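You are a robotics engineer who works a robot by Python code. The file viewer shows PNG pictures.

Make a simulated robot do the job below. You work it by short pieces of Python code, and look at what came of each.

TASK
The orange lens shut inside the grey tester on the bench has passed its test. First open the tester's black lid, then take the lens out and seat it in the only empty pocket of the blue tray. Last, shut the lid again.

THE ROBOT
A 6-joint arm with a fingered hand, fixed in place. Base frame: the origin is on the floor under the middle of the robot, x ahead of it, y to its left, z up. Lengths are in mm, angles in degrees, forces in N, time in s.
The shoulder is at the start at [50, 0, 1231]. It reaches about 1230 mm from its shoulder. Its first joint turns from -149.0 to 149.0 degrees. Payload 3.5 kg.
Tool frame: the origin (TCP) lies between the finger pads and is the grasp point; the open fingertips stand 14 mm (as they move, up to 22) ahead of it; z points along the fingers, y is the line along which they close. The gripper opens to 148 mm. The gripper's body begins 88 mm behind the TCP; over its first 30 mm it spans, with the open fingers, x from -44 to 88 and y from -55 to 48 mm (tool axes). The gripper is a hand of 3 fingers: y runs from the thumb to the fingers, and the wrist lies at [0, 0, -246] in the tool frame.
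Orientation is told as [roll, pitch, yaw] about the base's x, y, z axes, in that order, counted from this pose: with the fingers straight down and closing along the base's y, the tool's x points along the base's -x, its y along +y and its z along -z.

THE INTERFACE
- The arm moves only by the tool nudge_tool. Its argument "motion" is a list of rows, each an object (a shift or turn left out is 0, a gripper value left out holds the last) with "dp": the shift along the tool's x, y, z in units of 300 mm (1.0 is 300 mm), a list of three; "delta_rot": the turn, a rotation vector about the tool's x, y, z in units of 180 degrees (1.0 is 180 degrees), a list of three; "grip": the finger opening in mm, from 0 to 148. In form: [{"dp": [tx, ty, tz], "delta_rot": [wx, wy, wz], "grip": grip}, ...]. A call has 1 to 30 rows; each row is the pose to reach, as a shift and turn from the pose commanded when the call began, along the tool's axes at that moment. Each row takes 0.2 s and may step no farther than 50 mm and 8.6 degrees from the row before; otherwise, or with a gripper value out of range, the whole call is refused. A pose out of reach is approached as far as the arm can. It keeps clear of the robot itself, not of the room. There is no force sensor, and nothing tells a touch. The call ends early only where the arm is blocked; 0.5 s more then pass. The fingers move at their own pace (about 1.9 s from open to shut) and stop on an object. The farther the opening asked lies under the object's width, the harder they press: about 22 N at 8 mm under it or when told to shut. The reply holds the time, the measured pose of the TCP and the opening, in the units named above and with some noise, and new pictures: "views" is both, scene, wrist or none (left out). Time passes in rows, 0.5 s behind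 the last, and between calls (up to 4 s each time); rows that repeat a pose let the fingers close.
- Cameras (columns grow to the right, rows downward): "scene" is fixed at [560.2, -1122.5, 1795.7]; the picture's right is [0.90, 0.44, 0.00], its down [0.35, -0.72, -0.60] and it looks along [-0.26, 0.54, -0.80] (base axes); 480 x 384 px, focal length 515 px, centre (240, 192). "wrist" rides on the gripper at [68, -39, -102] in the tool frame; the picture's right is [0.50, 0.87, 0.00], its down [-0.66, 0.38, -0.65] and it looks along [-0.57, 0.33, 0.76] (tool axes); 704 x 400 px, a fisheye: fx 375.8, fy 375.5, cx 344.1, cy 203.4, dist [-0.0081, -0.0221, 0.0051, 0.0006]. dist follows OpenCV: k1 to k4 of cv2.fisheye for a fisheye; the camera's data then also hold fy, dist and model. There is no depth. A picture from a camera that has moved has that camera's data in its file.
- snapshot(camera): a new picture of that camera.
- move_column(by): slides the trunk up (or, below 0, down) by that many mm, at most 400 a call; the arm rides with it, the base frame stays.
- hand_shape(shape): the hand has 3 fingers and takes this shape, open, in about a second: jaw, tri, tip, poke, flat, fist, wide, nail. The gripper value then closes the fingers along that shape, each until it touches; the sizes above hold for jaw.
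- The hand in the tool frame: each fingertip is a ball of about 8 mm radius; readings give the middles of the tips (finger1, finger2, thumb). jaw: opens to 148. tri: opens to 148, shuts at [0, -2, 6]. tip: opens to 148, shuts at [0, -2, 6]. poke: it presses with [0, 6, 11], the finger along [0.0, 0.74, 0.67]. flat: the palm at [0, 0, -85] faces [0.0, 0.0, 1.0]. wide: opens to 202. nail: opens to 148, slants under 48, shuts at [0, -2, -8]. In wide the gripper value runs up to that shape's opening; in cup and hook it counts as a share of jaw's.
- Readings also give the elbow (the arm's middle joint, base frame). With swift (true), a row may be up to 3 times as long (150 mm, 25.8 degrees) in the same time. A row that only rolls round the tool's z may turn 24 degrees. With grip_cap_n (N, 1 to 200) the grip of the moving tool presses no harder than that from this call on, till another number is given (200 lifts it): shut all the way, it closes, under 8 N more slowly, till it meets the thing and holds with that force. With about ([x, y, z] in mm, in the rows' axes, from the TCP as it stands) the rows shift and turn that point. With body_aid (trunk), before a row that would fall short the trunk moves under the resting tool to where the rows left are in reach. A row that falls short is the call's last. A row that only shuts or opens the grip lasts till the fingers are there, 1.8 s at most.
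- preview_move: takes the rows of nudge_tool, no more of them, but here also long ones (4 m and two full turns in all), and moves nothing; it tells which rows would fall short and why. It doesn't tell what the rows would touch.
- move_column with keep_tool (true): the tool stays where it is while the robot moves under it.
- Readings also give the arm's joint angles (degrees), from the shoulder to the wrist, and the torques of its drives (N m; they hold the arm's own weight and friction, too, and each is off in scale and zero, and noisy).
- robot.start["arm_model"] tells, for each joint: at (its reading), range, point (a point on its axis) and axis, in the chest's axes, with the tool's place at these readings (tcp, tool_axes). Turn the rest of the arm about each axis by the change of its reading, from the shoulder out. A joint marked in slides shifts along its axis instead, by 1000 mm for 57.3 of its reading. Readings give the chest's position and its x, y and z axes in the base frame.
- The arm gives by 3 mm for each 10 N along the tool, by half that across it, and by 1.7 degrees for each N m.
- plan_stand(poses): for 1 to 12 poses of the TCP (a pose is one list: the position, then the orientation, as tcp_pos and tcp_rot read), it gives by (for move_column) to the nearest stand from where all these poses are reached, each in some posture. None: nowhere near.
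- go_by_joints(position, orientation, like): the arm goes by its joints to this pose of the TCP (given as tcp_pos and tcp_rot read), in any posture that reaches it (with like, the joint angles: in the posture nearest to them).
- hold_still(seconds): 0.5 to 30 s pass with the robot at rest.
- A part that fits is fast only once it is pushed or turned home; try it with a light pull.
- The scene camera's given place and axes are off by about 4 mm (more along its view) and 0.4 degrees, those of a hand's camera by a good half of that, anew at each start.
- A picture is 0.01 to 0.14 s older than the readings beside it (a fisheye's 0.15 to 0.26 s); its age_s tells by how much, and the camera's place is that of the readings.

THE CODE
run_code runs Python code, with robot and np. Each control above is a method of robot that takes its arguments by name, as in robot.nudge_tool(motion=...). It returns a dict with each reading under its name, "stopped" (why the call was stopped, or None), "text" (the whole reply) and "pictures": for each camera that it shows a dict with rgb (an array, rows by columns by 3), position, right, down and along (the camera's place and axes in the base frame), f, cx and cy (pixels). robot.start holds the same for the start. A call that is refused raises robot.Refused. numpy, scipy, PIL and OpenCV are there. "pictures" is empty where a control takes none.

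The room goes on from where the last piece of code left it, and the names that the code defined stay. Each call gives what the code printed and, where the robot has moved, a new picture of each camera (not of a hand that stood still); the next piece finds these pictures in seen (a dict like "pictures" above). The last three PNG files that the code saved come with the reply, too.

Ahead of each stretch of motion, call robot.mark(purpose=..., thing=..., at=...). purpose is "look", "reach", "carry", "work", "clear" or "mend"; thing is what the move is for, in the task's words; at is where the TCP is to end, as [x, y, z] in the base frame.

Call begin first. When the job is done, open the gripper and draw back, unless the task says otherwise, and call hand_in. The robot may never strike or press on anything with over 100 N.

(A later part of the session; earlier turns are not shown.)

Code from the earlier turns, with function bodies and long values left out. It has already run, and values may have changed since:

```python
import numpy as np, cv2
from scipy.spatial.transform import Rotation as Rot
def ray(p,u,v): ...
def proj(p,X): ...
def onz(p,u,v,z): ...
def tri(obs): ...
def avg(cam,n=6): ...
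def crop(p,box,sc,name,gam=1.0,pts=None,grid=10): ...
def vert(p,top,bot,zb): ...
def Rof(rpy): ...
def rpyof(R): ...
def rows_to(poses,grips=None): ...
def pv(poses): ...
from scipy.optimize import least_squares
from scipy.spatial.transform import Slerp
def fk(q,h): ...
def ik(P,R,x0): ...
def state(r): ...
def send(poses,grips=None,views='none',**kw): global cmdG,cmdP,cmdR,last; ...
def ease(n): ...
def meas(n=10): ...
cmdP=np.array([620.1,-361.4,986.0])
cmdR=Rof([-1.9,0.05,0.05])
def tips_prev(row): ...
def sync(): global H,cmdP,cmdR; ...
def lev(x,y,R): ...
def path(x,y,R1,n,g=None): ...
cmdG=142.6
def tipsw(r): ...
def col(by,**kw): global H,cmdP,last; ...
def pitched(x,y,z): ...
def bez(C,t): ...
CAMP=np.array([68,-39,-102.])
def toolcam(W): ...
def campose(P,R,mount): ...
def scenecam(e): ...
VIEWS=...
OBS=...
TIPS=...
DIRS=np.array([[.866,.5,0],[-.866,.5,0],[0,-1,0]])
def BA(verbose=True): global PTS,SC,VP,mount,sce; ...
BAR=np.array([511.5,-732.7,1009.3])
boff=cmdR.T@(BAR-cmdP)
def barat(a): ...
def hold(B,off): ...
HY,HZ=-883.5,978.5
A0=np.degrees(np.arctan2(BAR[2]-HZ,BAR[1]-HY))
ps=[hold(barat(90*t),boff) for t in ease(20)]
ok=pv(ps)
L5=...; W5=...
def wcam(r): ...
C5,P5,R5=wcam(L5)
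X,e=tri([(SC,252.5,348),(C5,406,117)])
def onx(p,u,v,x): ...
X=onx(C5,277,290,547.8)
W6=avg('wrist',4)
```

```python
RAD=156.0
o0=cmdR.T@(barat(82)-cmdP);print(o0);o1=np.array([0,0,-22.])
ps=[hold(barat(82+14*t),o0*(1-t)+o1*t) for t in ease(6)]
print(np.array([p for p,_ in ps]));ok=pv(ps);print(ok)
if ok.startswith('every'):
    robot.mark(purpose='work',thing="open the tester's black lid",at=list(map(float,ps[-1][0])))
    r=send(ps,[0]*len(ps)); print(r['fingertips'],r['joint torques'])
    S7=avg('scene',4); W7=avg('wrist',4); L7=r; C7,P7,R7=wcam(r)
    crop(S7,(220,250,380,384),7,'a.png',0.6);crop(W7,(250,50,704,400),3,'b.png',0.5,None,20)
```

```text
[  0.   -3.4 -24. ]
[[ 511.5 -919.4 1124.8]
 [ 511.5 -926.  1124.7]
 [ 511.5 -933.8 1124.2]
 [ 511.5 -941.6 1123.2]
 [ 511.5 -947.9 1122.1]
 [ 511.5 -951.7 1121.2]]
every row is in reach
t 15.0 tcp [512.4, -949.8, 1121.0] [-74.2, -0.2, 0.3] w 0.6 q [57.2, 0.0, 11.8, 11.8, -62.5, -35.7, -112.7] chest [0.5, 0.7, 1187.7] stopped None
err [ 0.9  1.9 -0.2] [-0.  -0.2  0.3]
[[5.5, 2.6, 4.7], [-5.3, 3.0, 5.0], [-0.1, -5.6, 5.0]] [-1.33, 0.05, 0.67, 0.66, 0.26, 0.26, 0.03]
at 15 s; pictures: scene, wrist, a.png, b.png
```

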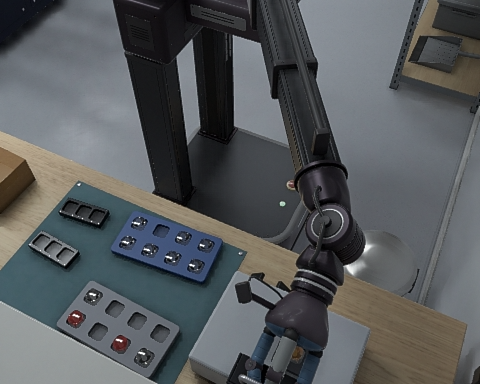

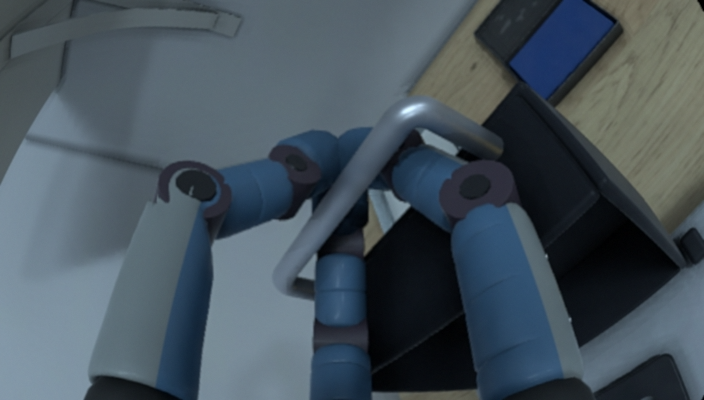

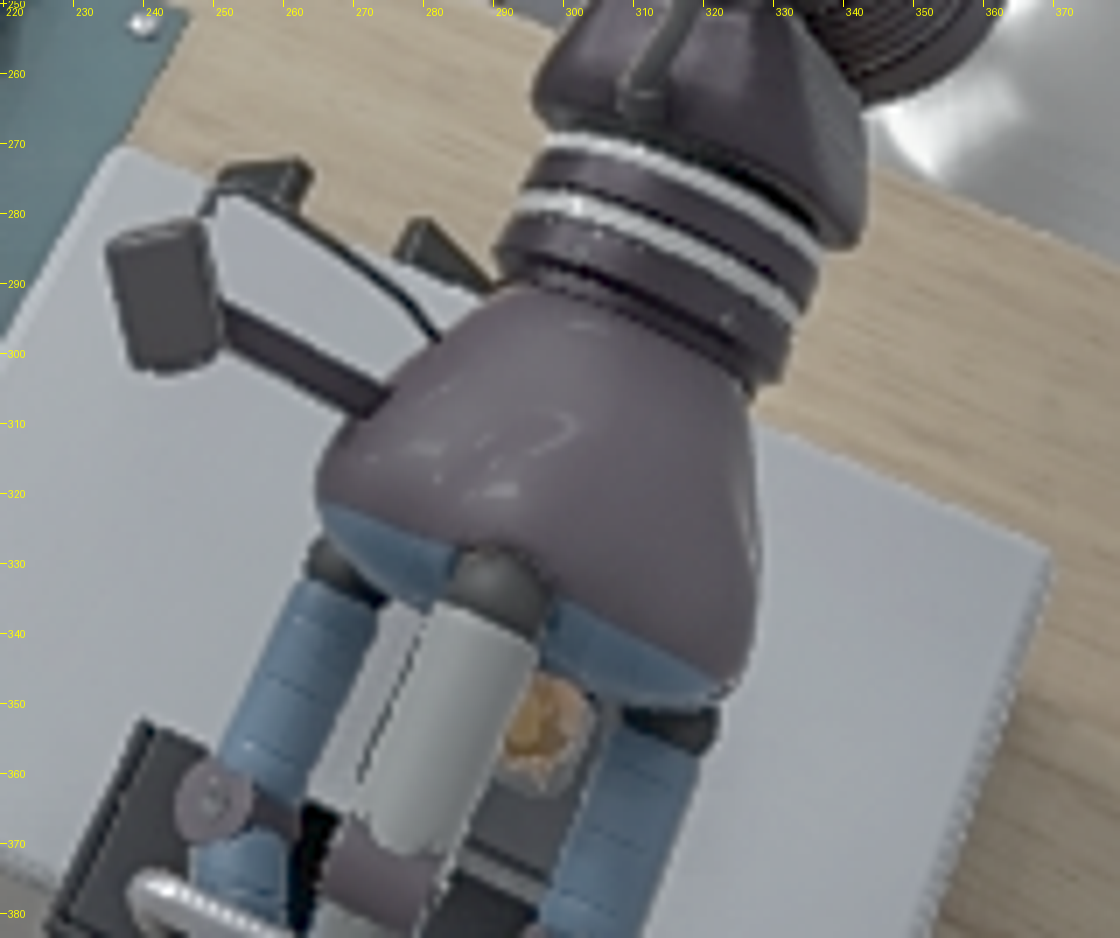

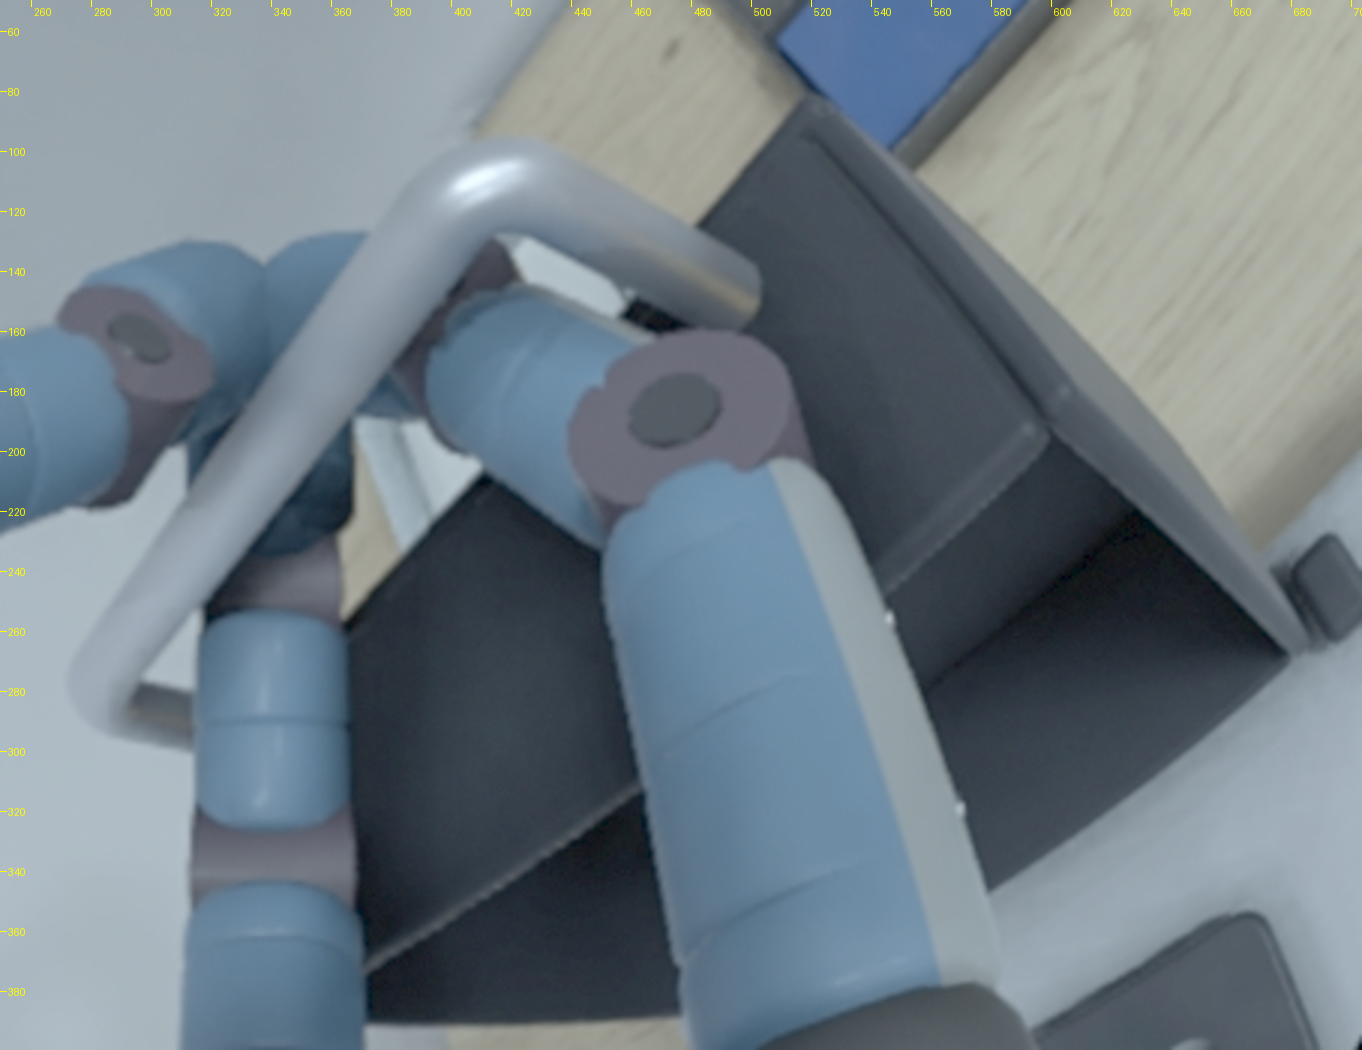

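```python
def ang(X): return np.degrees(np.arctan2(X[2]-HZ,X[1]-HY))-A0, np.hypot(X[2]-HZ,X[1]-HY)
X,e=tri([(SC,241.5,376.3),(C7,411,114)]);print(X,e,R7.T@(X-P7),ang(X))
X=onx(C7,411,114,471.5);print(X,R7.T@(X-P7),ang(X))
X=onx(C7,284,281,547.8);print(X,R7.T@(X-P7),ang(X))
print('rim',tri([(SC,239.5,352.5),(C7,602,192)]),tri([(SC,250,332.7),(C5,599,183)]))
print('top',tri([(SC,226,381),(C7,519,81)]),tri([(SC,235.5,357.5),(C5,502,66)]))
print('hinge',tri([(SC,238.8,368),(C5,656,189)]),tri([(SC,238.8,368),(C7,693,241)]))
print('lens',tri([(SC,296.5,353.5),(C5,617,371)]))
```

```text
[ 471.4 -932.5 1128.4] [1.5 1.5] [ 40.5  -2.1 -19.7] (np.float64(96.55356658564092), np.float64(157.74349611446442))
[ 471.5 -928.9 1130.9] [ 40.4  -3.5 -23.8] (np.float64(95.04990235072161), np.float64(158.97645446167604))
[ 547.8 -931.6 1128.9] [-35.9  -2.3 -20.4] (np.float64(96.20110873666879), np.float64(157.95094681141714))
rim (array([ 451.8, -896.7, 1101. ]), array([2.3, 2.3])) (array([ 451.8, -865. , 1100.4]), array([1.5, 1.5]))
top (array([ 450.6, -939. , 1098.2]), array([0.6, 0.6])) (array([ 449.7, -907.9, 1107.3]), array([0.9, 0.9]))
hinge (array([ 441.7, -885.1,  992.7]), array([0.4, 0.4])) (array([ 442. , -885.3,  993.6]), array([0.2, 0.2]))
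lens (array([ 512.2, -821.6,  981.1]), array([2., 2.]))
at 15 s; pictures: none, as the robot has not moved
```

```python
HY,HZ=-884.5,981.5
BO=np.array([511.5,-932.3,1128.7])
print(cmdR.T@(BO-cmdP))
seq=[((-1.5,-15),0),((-2,-9),10),((-3,-3),20),((-3.5,4),25),((-3.5,14),28),((-3.5,30),34),((-3.5,50),42),((-3.5,68),50),((-3.5,78),54)]
ps=[hold(BO,np.array([0,y,z])) for (y,z),g in seq];gs=[g for _,g in seq]
print(np.array([p for p,_ in ps]));ok=pv(ps);print(ok)
if ok.startswith('every'):
    robot.mark(purpose='clear',thing="the tester's black lid",at=list(map(float,ps[-1][0])))
    r=send(ps,gs); print(r['fingertips'],r['joint torques'])
    S8=avg('scene',4); W8=avg('wrist',4); L8=r; C8,P8,R8=wcam(r)
    crop(S8,(220,250,380,384),7,'a.png',0.6);crop(W8,(250,0,704,400),3,'b.png',0.5,[proj(C8,[x,-932.3,1128.7]) for x in (471.5,510,547.8)],20)
```

```text
[  0.   -1.9 -20.7]
[[ 511.5 -946.4 1123.3]
 [ 511.5 -940.5 1124.4]
 [ 511.5 -934.4 1125. ]
 [ 511.5 -927.5 1126.3]
 [ 511.5 -917.9 1128.7]
 [ 511.5 -902.3 1132.2]
 [ 511.5 -882.7 1135.9]
 [ 511.5 -865.  1138.9]
 [ 511.5 -855.1 1140.5]]
every row is in reach
t 17.6 tcp [512.2, -853.2, 1141.3] [-78.4, 0.0, -0.1] w 53.5 q [53.0, 0.0, 9.4, 9.4, -71.4, -38.6, -104.7] chest [-1.0, 0.6, 1190.0] stopped None
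err [0.7 1.9 0.8] [ 0.4 -0.  -0.1]
[[30.4, 16.7, 5.4], [-31.8, 17.0, 6.1], [1.3, -34.6, 5.8]] [0.16, 0.02, 0.2, 0.16, -0.57, 0.26, -0.02]
at 18 s; pictures: scene, wrist, a.png, b.png
```

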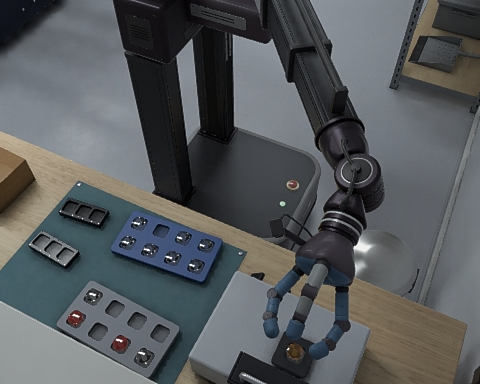

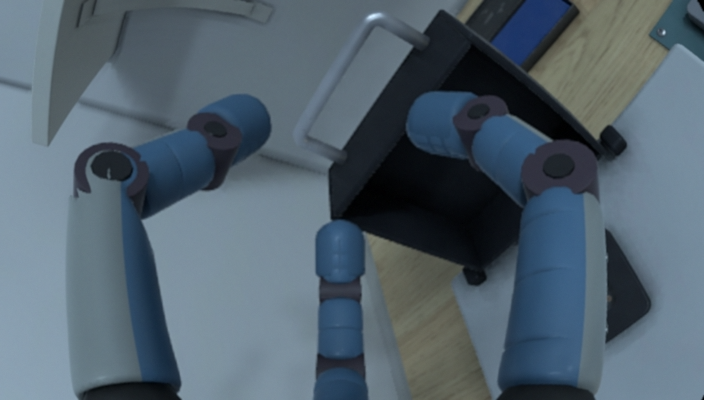

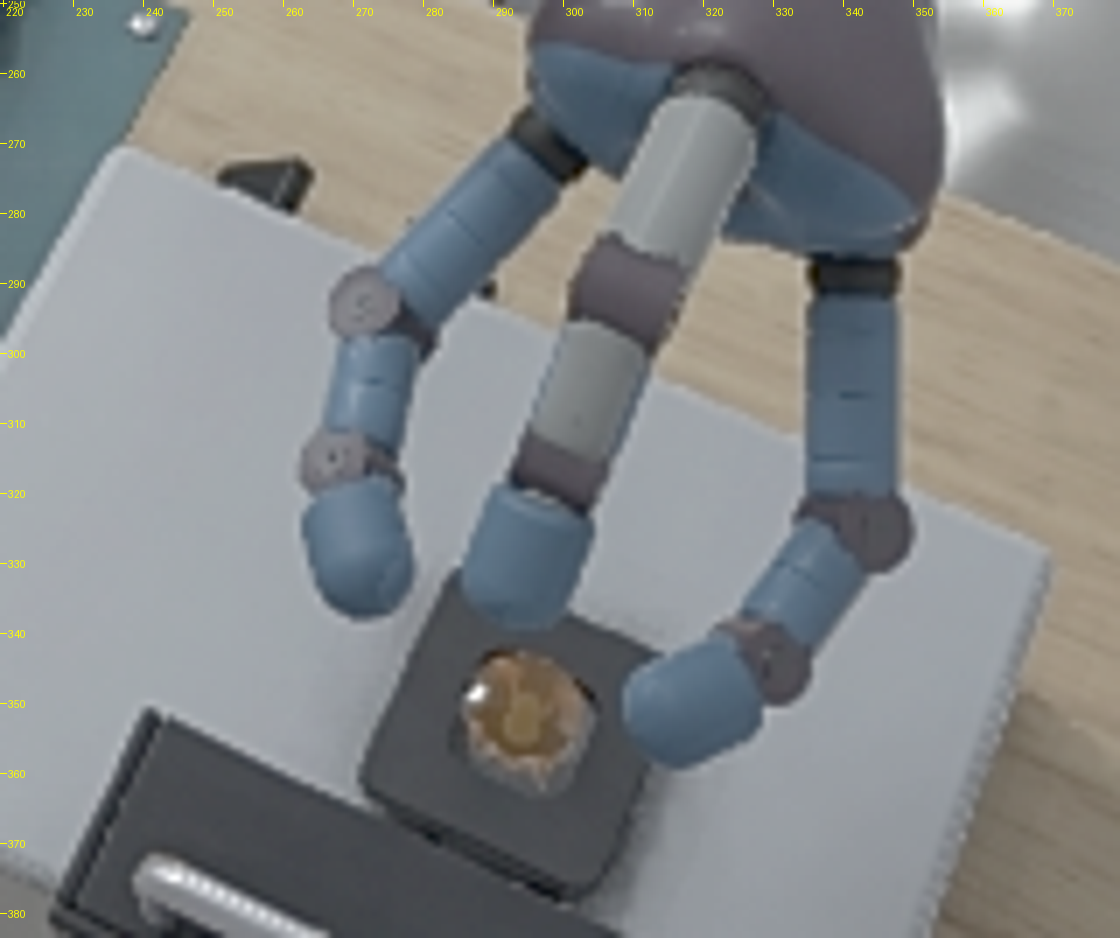

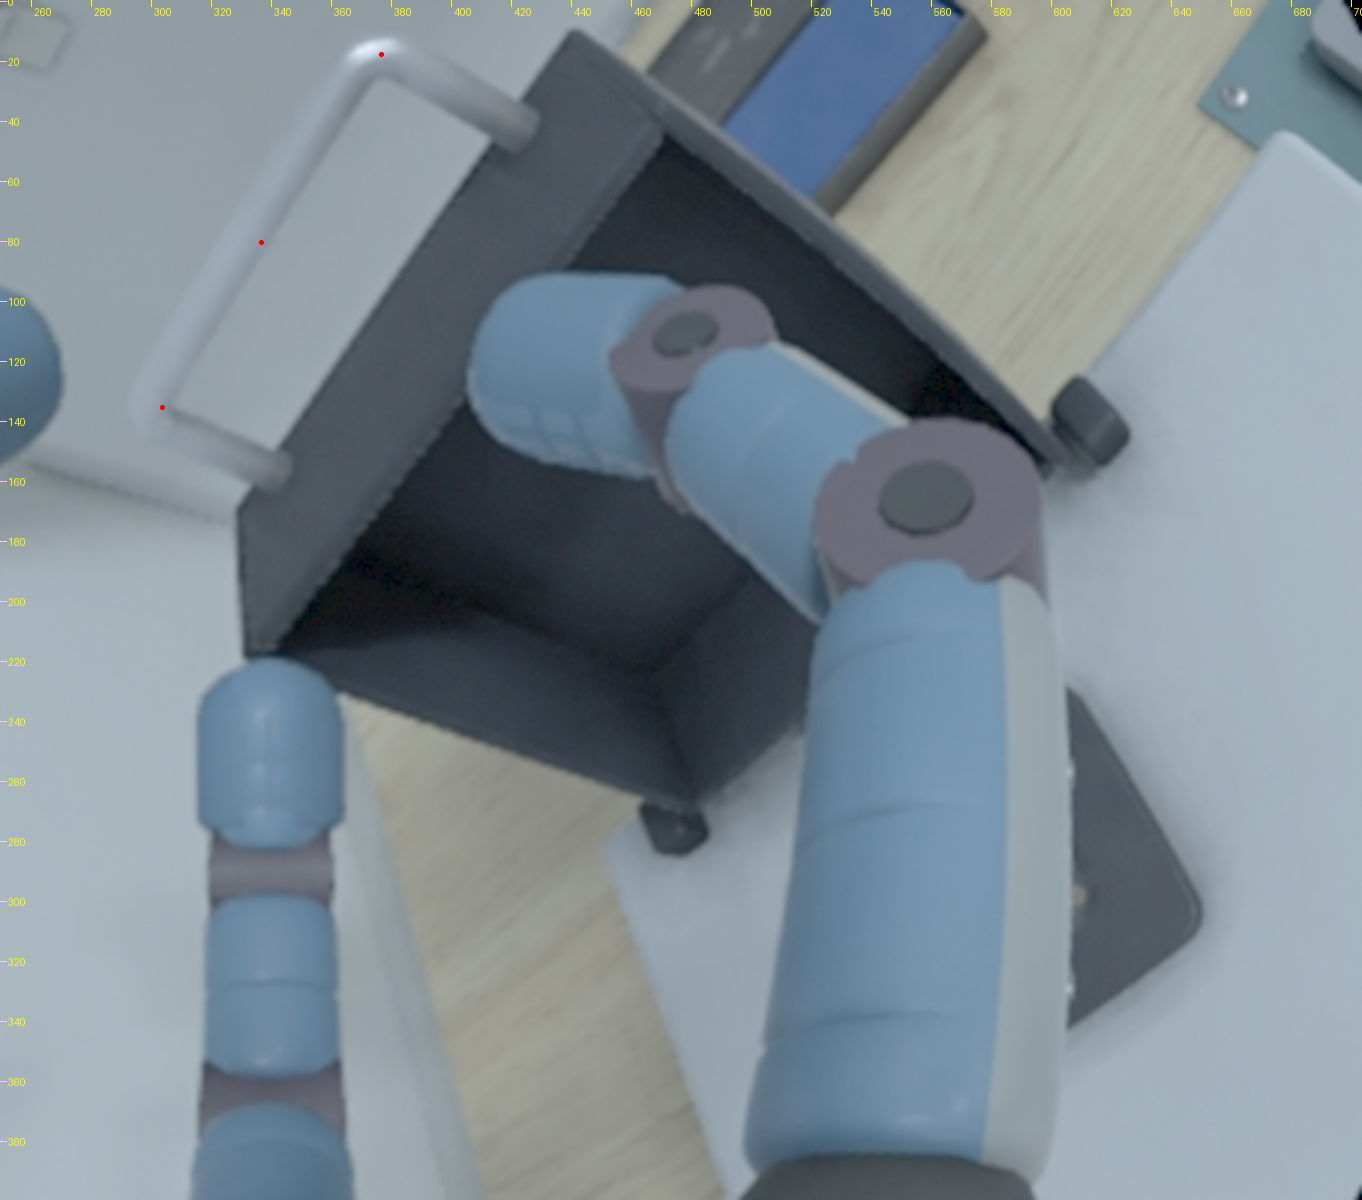

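```python
for z in (905,912): print([onz(SC,u,v,z) for u,v in [(133.5,210),(223.5,238.5),(203,282),(110,248.5),(161,230.5),(139.3,223),(183.3,238),(150,250.3)]])
for z in (978,985): print([onz(SC,u,v,z) for u,v in [(294.5,352.5),(270,361),(302.5,377)]])
robot.mark(purpose='reach',thing="the orange lens",at=[510,-820,1040.])
r=col(97)
R1=Rof([0,0,-60])
sl=Slerp([0,1],Rot.from_matrix([cmdR,R1]));ps=[]
for t in ease(18):
    t=min(t,1.);R=sl(t).as_matrix();xy=bez([cmdP[:2],[510,-815],[510,-820]],t);ps.append(lev(*xy,R))
gs=list(np.linspace(cmdG,50,19)[1:])
x=np.array([53,9.4,-71.4,-38.6,-104.7,H])
for P,R in ps[::2]+[ps[-1]]:
    x=ik(P,R,x);K=P+np.r_[DIRS*37+[0,0,6],DIRS*62+[0,0,-42],[CAMP]]@R.T
    print(P,x,'min y',K[:,1].min().round(),'z there',K[K[:,1].argmin(),2].round())
ok=pv(ps);print(ok)
if ok.startswith('every'):
    r=send(ps,gs)
    S9=avg('scene',4); W9=avg('wrist',6); L9=r; C9,P9,R9=wcam(r)
    crop(W9,(240,30,450,220),5,'b.png',0.6,None,10)
```

```text
[array([  81.5, -657.5,  905. ]), array([ 285.3, -636.9,  905. ]), array([ 294.7, -741.5,  905. ]), array([  91.2, -758. ,  905. ]), array([ 160.8, -676.2,  905. ]), array([ 110.6, -680.1,  905. ]), array([ 211.1, -671.8,  905. ]), array([ 165.6, -726.3,  905. ])]
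[array([  85.2, -661.2,  912. ]), array([ 287.5, -640.7,  912. ]), array([ 296.8, -744.5,  912. ]), array([  94.9, -760.9,  912. ]), array([ 164. , -679.7,  912. ]), array([ 114.1, -683.6,  912. ]), array([ 213.9, -675.3,  912. ]), array([ 168.7, -729.4,  912. ])]
[array([ 509.8, -818.7,  978. ]), array([ 479.8, -848.7,  978. ]), array([ 536. , -849.3,  978. ])]
[array([ 510.2, -821.3,  985. ]), array([ 480.5, -851. ,  985. ]), array([ 536.2, -851.7,  985. ])]
t 19.3 tcp [511.6, -853.4, 1237.1] [-78.9, 0.1, -0.1] w 53.5 q [53.0, 0.0, 9.4, 9.4, -71.9, -38.5, -104.3] chest [-0.0, -0.6, 1284.2] stopped None
cmd [ 511.7 -854.3 1237.8] [-78.65, 0.0, 0.0] H 1286.1
[ 511.6 -852.4 1230.2] [  52.8    9.5  -69.3  -40.1 -105.  1286.1] min y -867.0 z there 1265.0
[ 511.4 -846.5 1205.9] [  52.1    9.7  -62.7  -45.5 -105.6 1286.1] min y -864.0 z there 1239.0
[ 511.1 -839.2 1172.5] [  51.7   10.2  -54.3  -52.4 -105.4 1286.1] min y -860.0 z there 1202.0
[ 510.7 -832.  1135.1] [  52.    10.8  -44.8  -60.  -104.1 1286.1] min y -857.0 z there 1160.0
[ 510.4 -826.1 1099.6] [  53.    11.5  -34.7  -67.5 -102.  1286.1] min y -852.0 z there 1118.0
[ 510.2 -822.  1071.1] [  54.7   12.3  -24.6  -74.4  -99.4 1286.1] min y -848.0 z there 1083.0
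[ 510.1 -819.9 1052.5] [  56.8   13.1  -15.3  -80.5  -96.6 1286.1] min y -846.0 z there 1110.0
[ 510.  -819.4 1043.3] [  58.8   13.7   -7.4  -85.5  -93.8 1286.1] min y -849.0 z there 1093.0
[ 510.  -819.8 1040.7] [  60.2   14.2   -1.8  -88.9  -91.5 1286.1] min y -851.0 z there 1085.0
[ 510.  -820.  1040.5] [  60.7   14.3    0.   -90.   -90.7 1286.1] min y -851.0 z there 1082.0
every row is in reach
t 23.2 tcp [509.4, -819.9, 1040.1] [0.0, 0.0, -59.9] w 50.0 q [60.7, 0.0, 14.3, 14.3, 0.0, -90.0, -90.8] chest [-0.2, -0.2, 1286.1] stopped None
err [-0.6  0.1 -0.4] [-0.  -0.   0.1]
at 23 s; pictures: scene, wrist, b.png
```

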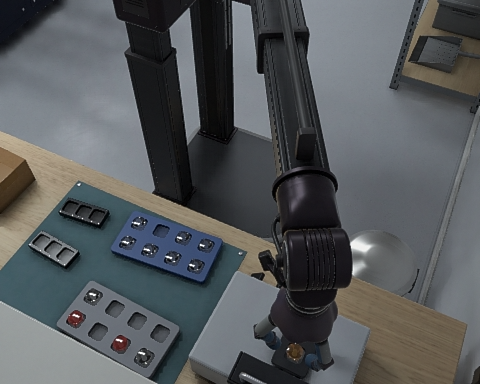

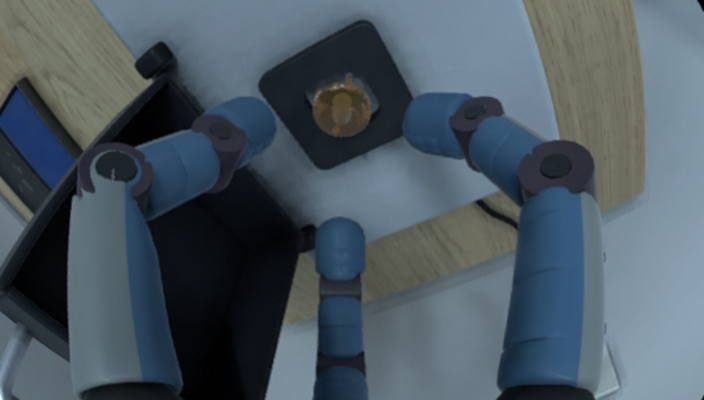

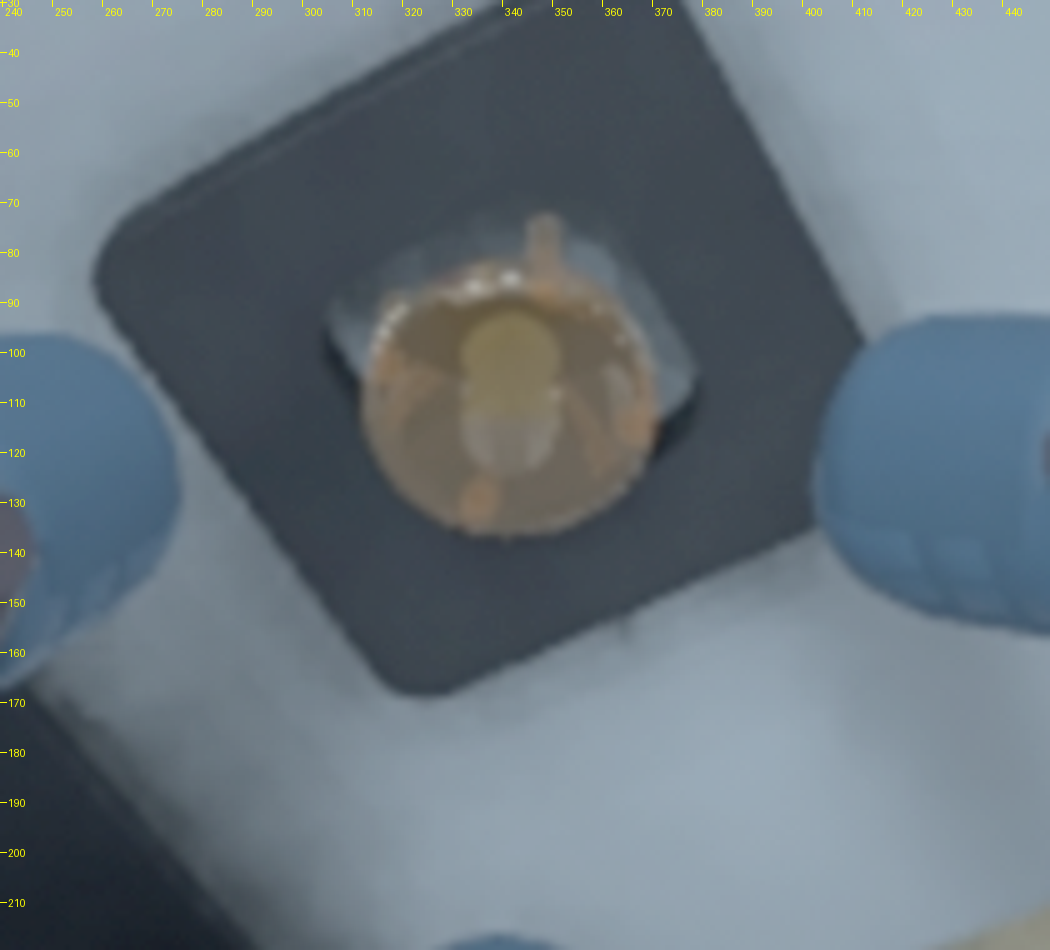

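```python
def cropn(p,box,sc,name,pts=None,grid=5,lo=None,hi=None):
    q=dict(p);a=p['rgb'].astype(float);sub=a[box[1]:box[3],box[0]:box[2]]
    lo=np.percentile(sub,0.5) if lo is None else lo;hi=np.percentile(sub,99) if hi is None else hi
    q['rgb']=np.clip((a-lo)/(hi-lo)*255,0,255);crop(q,box,sc,name,0.8,pts,grid)
W9=avg('wrist',12);S9=avg('scene',12)
cropn(W9,(295,60,390,150),11,'a.png')
cropn(S9,(270,328,320,380),20,'b.png',grid=2)
cropn(W5,(575,320,660,400),11,'c.png')
```

```text
at 23 s; pictures: a.png, b.png, c.png
```

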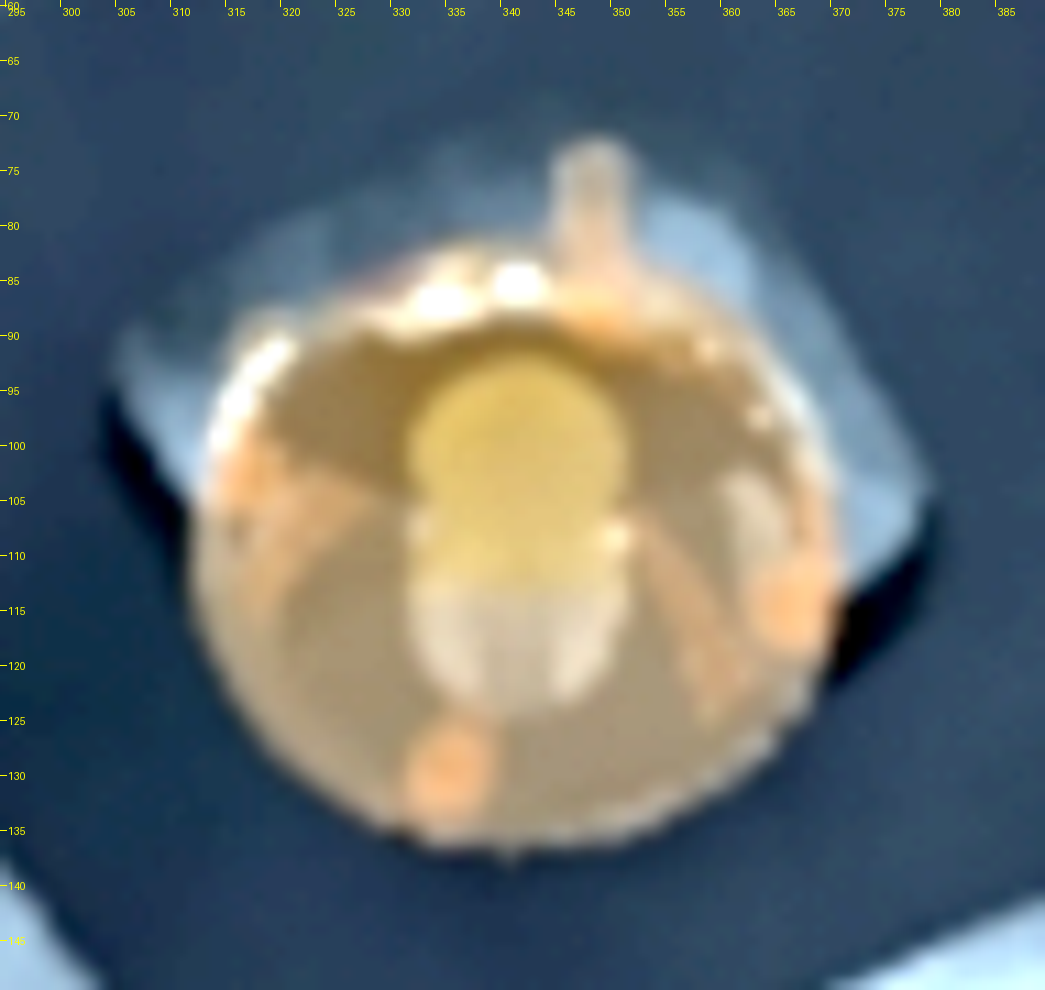

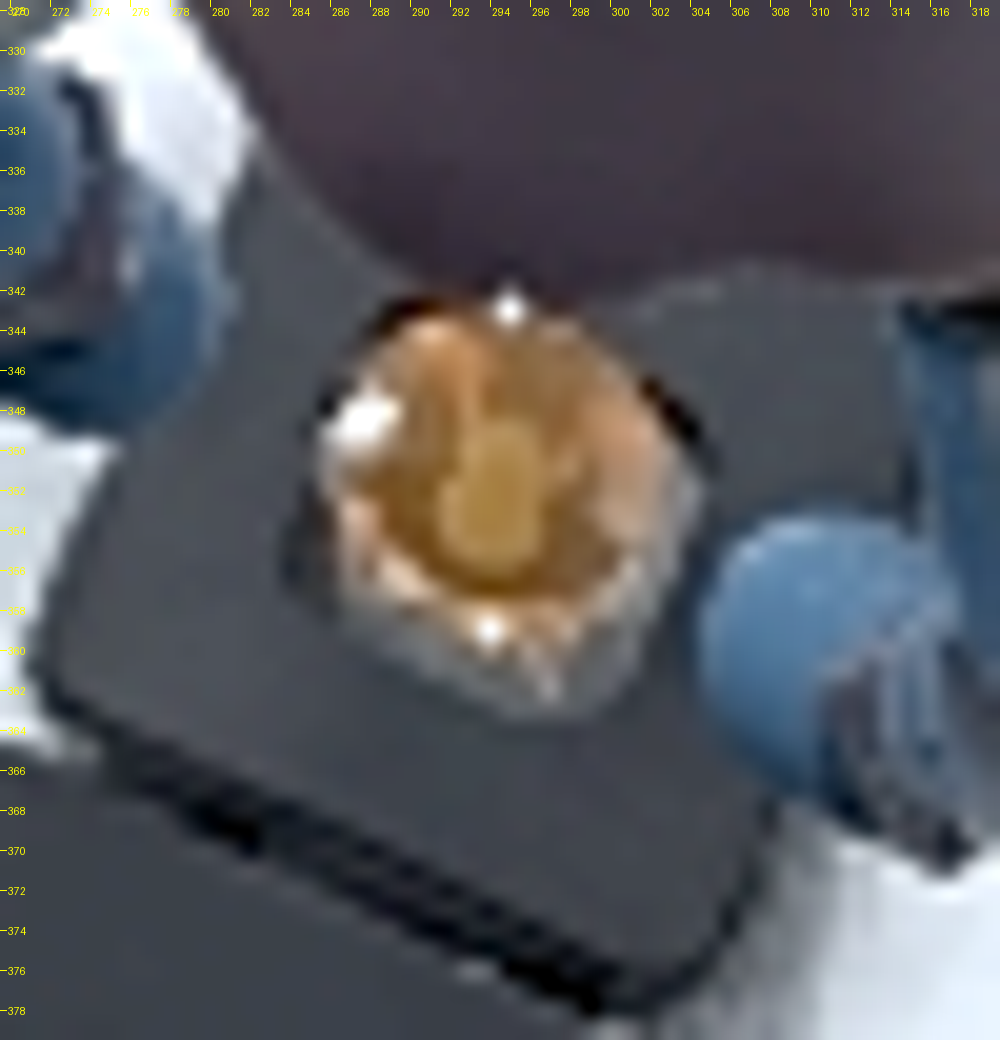

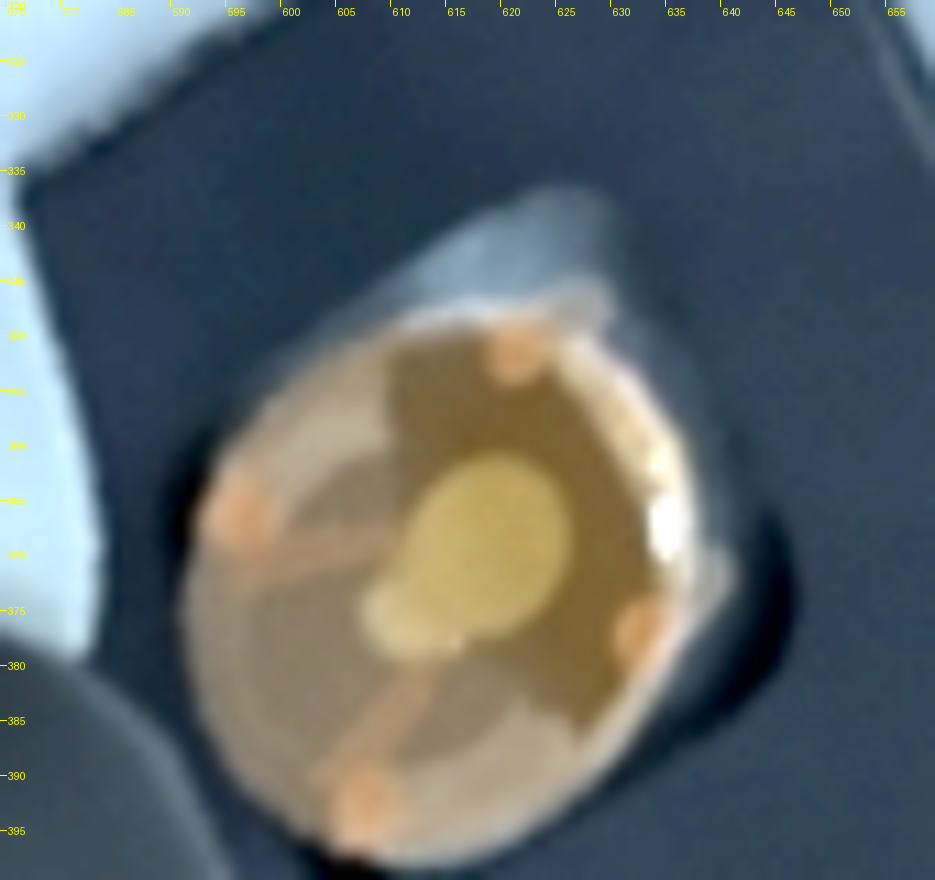

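```python
VIEWS['5']=(P5,rpyof(R5));VIEWS['9']=(P9,rpyof(R9));VIEWS['8']=(P8,rpyof(R8));VIEWS['7']=(P7,rpyof(R7))
OBS.update({'l135':{'9':(348.5,89),'5':(632.7,377.5)},'l45':{'9':(366.5,114.5),'5':(607.5,393)},'l-45':{'9':(335.5,129.5),'5':(596.3,366.5)},'l-135':{'9':(317,103),'5':(621,351.5)},
'f135':{'9':(348.5,75),'5':(638.5,372)},
'hinge':{'S':(238.8,368),'5':(656,189),'7':(693,241)},
'rim5':{'S':(250,332.7),'5':(599,183)},'top5':{'S':(235.5,357.5),'5':(502,66)},'h5':{'S':(252.5,348),'5':(408,116)},
'h8':{'S':(242.3,374.3),'8':(376,18)},'top8':{'S':(226.5,379.8),'8':(441,9)},
})
TIPS.append(('8',34.8,[(270.7,330.3),(315.3,350.7),(293.3,331.3)],[(436.5,120.5),(339.5,243),(240.5,125)]))
BA()
C9=campose(*VP['9'],mount);C5=campose(*VP['5'],mount)
rim9=[(311.7,110),(314,120),(320,129.5),(330,135.3),(341,136.7),(352,135),(361,130.5),(368,122),(370.3,111),(367.5,97),(360,88),(316,94)]
rim5=[(590.8,376),(592,386),(597,393),(613,398.7),(624,395),(632,387),(637.5,368),(634,355),(616,346.7),(600,354),(593,364)]
for z in (984,987,990,993):
    for C,rim in ((C9,rim9),(C5,rim5)):
        X=np.array([onz(C,u,v,z)[:2] for u,v in rim]);o=least_squares(lambda p:np.hypot(*(X-p[:2]).T)-p[2],[510,-820,13]);print(z,o.x,o.fun.std().round(2),end=' | ')
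    print(onz(SC,294.3,350.7,z))
crop(W9,(240,10,450,190),6,'a.png',0.5,None,10)
```

```text
hL [ 471.7 -733.2 1008.8] [-1.   0.2  0.2 -0.1 -0.4 -0.2  0.1  0.5]
hR [ 548.2 -732.4 1010.1] [-0.2  0.   0.3  0.5 -0.2 -0.  -0.1 -0. ]
rootL [ 470.2 -762.  1006.9] [-0.4  0.2  0.2 -0.1]
lidFR [ 569.1 -762.1 1020.9] [ 0.2 -0.1  0.   0.  -0.  -0.3]
lidBR [ 571.6 -885.6 1018.4] [-0.2 -0.2  0.1  0.1]
bodyFR [ 606.3 -723.7  972. ] [-0.1  0.1  0.6  0.1  0.  -0.1 -0.4  0.3]
zero [ 448.8 -719.8  961.3] [-0.5  0.6  0.1 -0.   0.2 -0.3]
one [ 434.5 -719.8  961.1] [-0.1 -0.1 -0.2  0.7  0.2 -0.3]
knobB [ 455.  -693.3  926.3] [-0.2  0.2 -0.1  0.1  0.2 -0.2]
knobT [ 429.6 -693.2  941.4] [-1.3 -0.2  0.1 -0.3 -0.1  0.4 -0.3  0.3]
mat [ 339.6 -640.1  898.5] [ 0.1  0.1 -0.1 -0.1  0.2 -0.1]
screw [ 329.3 -649.6  899.3] [ 0.1  0.1  0.2 -0.2]
bench [ 767.8 -600.7  898.5] [ 0.1 -0.1  0.1 -0.5]
disp [ 603.8 -722.1  950.2] [ 0.   0.1 -0.  -0.1]
l135 [ 506.7 -814.5  976.1] [-0.5 -0.5 -0.6  0.5]
l45 [ 524.3 -814.2  974. ] [-0.2 -0.2 -0.2  0.2]
l-45 [ 524. -832.  974.] [ 0.  0.  0. -0.]
l-135 [ 506.3 -831.5  975.1] [ 0.3  0.4  0.4 -0.3]
f135 [ 507.3 -814.4  957.1] [-0.  -0.  -0.1  0. ]
hinge [ 442.2 -885.1  993.1] [-0.7 -0.1 -0.6  0.5  0.2  0. ]
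rim5 [ 452.9 -864.5 1100.5] [ 1.   0.1  0.2 -0.3]
top5 [ 450.3 -907.6 1107.4] [ 0.1  0.   0.  -0.1]
h5 [ 471.5 -893.9 1134.6] [ 2.   0.   0.1 -0.3]
h8 [ 471.3 -930.2 1129.6] [-0.  -0.  -0.   0.1]
top8 [ 451.2 -937.4 1099.8] [-0.2 -0.1 -0.2  0.4]
tips 0 [-0.1 -0.4  0.5 -0.2  0.1  0.7]
   w [ 1.8  0.2  1.7 -2.5  0.4  1.5]
tips 1 [ 0.4 -0.2 -0.8 -0.7  0.   0.4]
   w [-0.3  0.8  1.4 -1.2 -1.  -0.6]
tips 2 [ 0.4 -0.1 -0.4  0.1 -0.3  0.4]
tips 8 [ 0.4 -0.2  0.4  0.1 -0.1  0.2]
   w [ 1.8  1.1  1.9 -1.1 -0.1 -1.4]
mount [-0.55, 2.62, 1.03, -0.1, -0.16, 0.55] scene [3.79, 0.87, 0.78, 0.26, 0.27, 0.23] tip [2.9 0.3] cost 22.261980569618757
sd [0.71, 0.69, 1.68, 0.22, 0.2, 0.22, 2.54, 2.41, 3.25, 0.16, 0.21, 0.13, 0.43, 1.67] [0.7 1.4 1.4 0.7 1.4 1.3]
984 [ 512.  -821.4   14.1] 0.29 | 984 [ 512.6 -823.1   14.2] 0.19 | [ 509.6 -818.   984. ]
987 [ 510.7 -820.6   13.8] 0.28 | 987 [ 511.6 -823.1   14. ] 0.18 | [ 509.8 -819.1  987. ]
990 [ 509.4 -819.8   13.5] 0.28 | 990 [ 510.6 -823.2   13.8] 0.18 | [ 510.  -820.2  990. ]
993 [ 508.1 -819.    13.3] 0.27 | 993 [ 509.5 -823.3   13.5] 0.18 | [ 510.2 -821.3  993. ]
at 23 s; pictures: a.png
```

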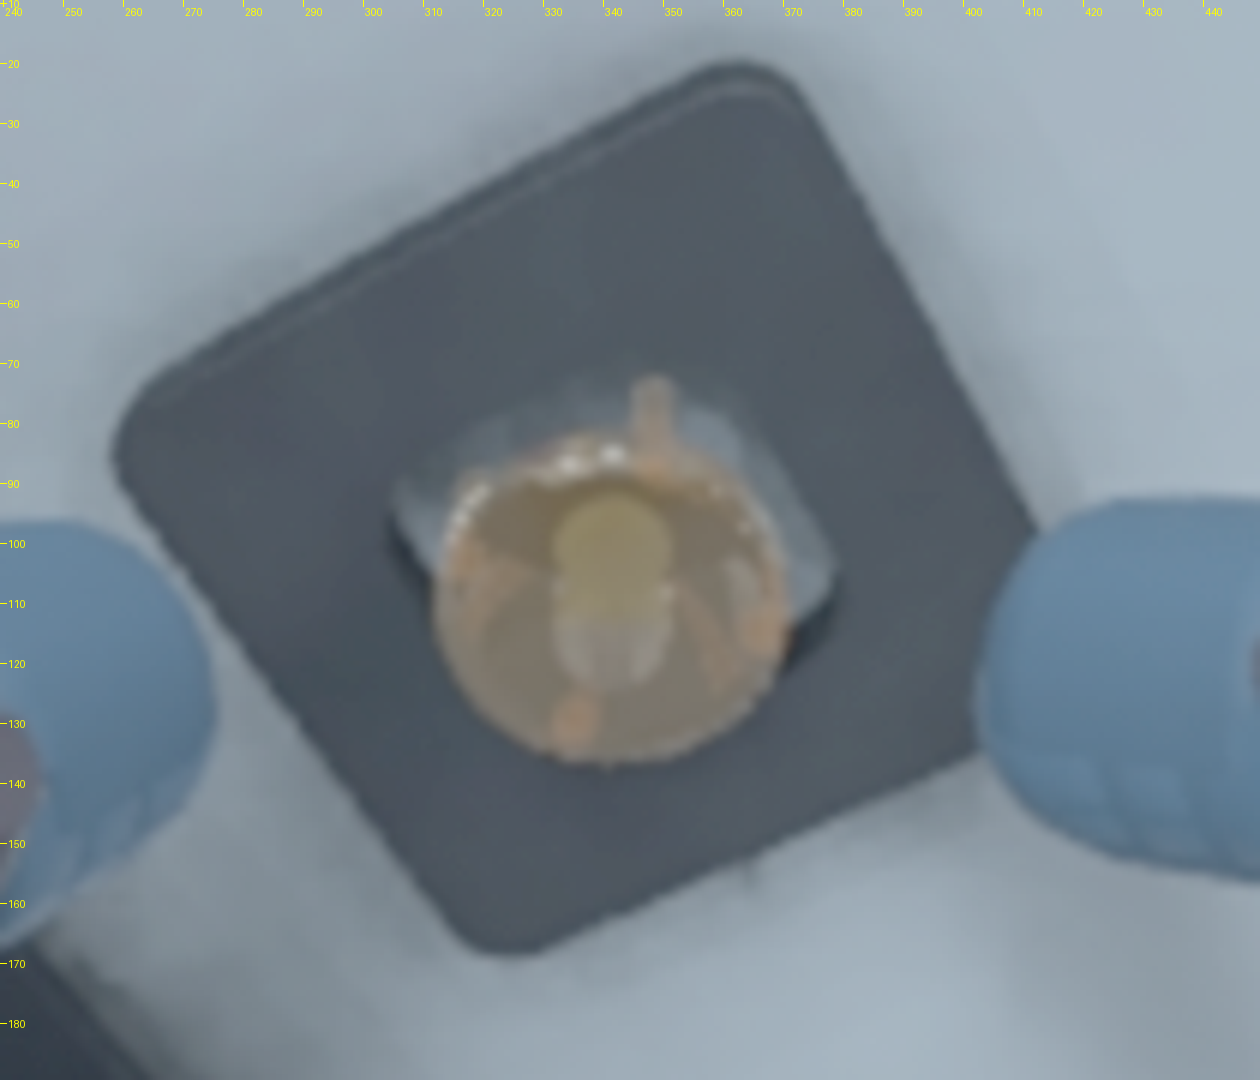

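```python
r=robot.hold_still(seconds=0.5);state(r);L10=r
W10=avg('wrist',10);S10=avg('scene',10);C10,P10,R10=wcam(r)
print(np.abs(W10['rgb'].astype(int)-W9['rgb']).mean())
def shift(a,b,box):
    g=lambda p:cv2.cvtColor(p['rgb'],cv2.COLOR_RGB2GRAY)[box[1]:box[3],box[0]:box[2]].astype(np.float32)
    M=np.eye(2,3,dtype=np.float32);cv2.findTransformECC(g(a),g(b),M,cv2.MOTION_TRANSLATION);return M[:,2]
print(shift(W9,W10,(285,20,400,180)))
cropn(W10,(240,10,450,190),6,'a.png',None,10)
cropn(S8,(262,325,322,384),18,'b.png',grid=2)
```

```text
t 23.7 tcp [509.5, -820.0, 1040.2] [0.0, -0.1, -59.9] w 50.0 q [60.7, 0.0, 14.3, 14.3, 0.0, -89.9, -90.8] chest [-0.2, -0.0, 1286.1] stopped None
2.7779734848484847
[-1.8  0.6]
at 24 s; pictures: scene, wrist, a.png, b.png
```

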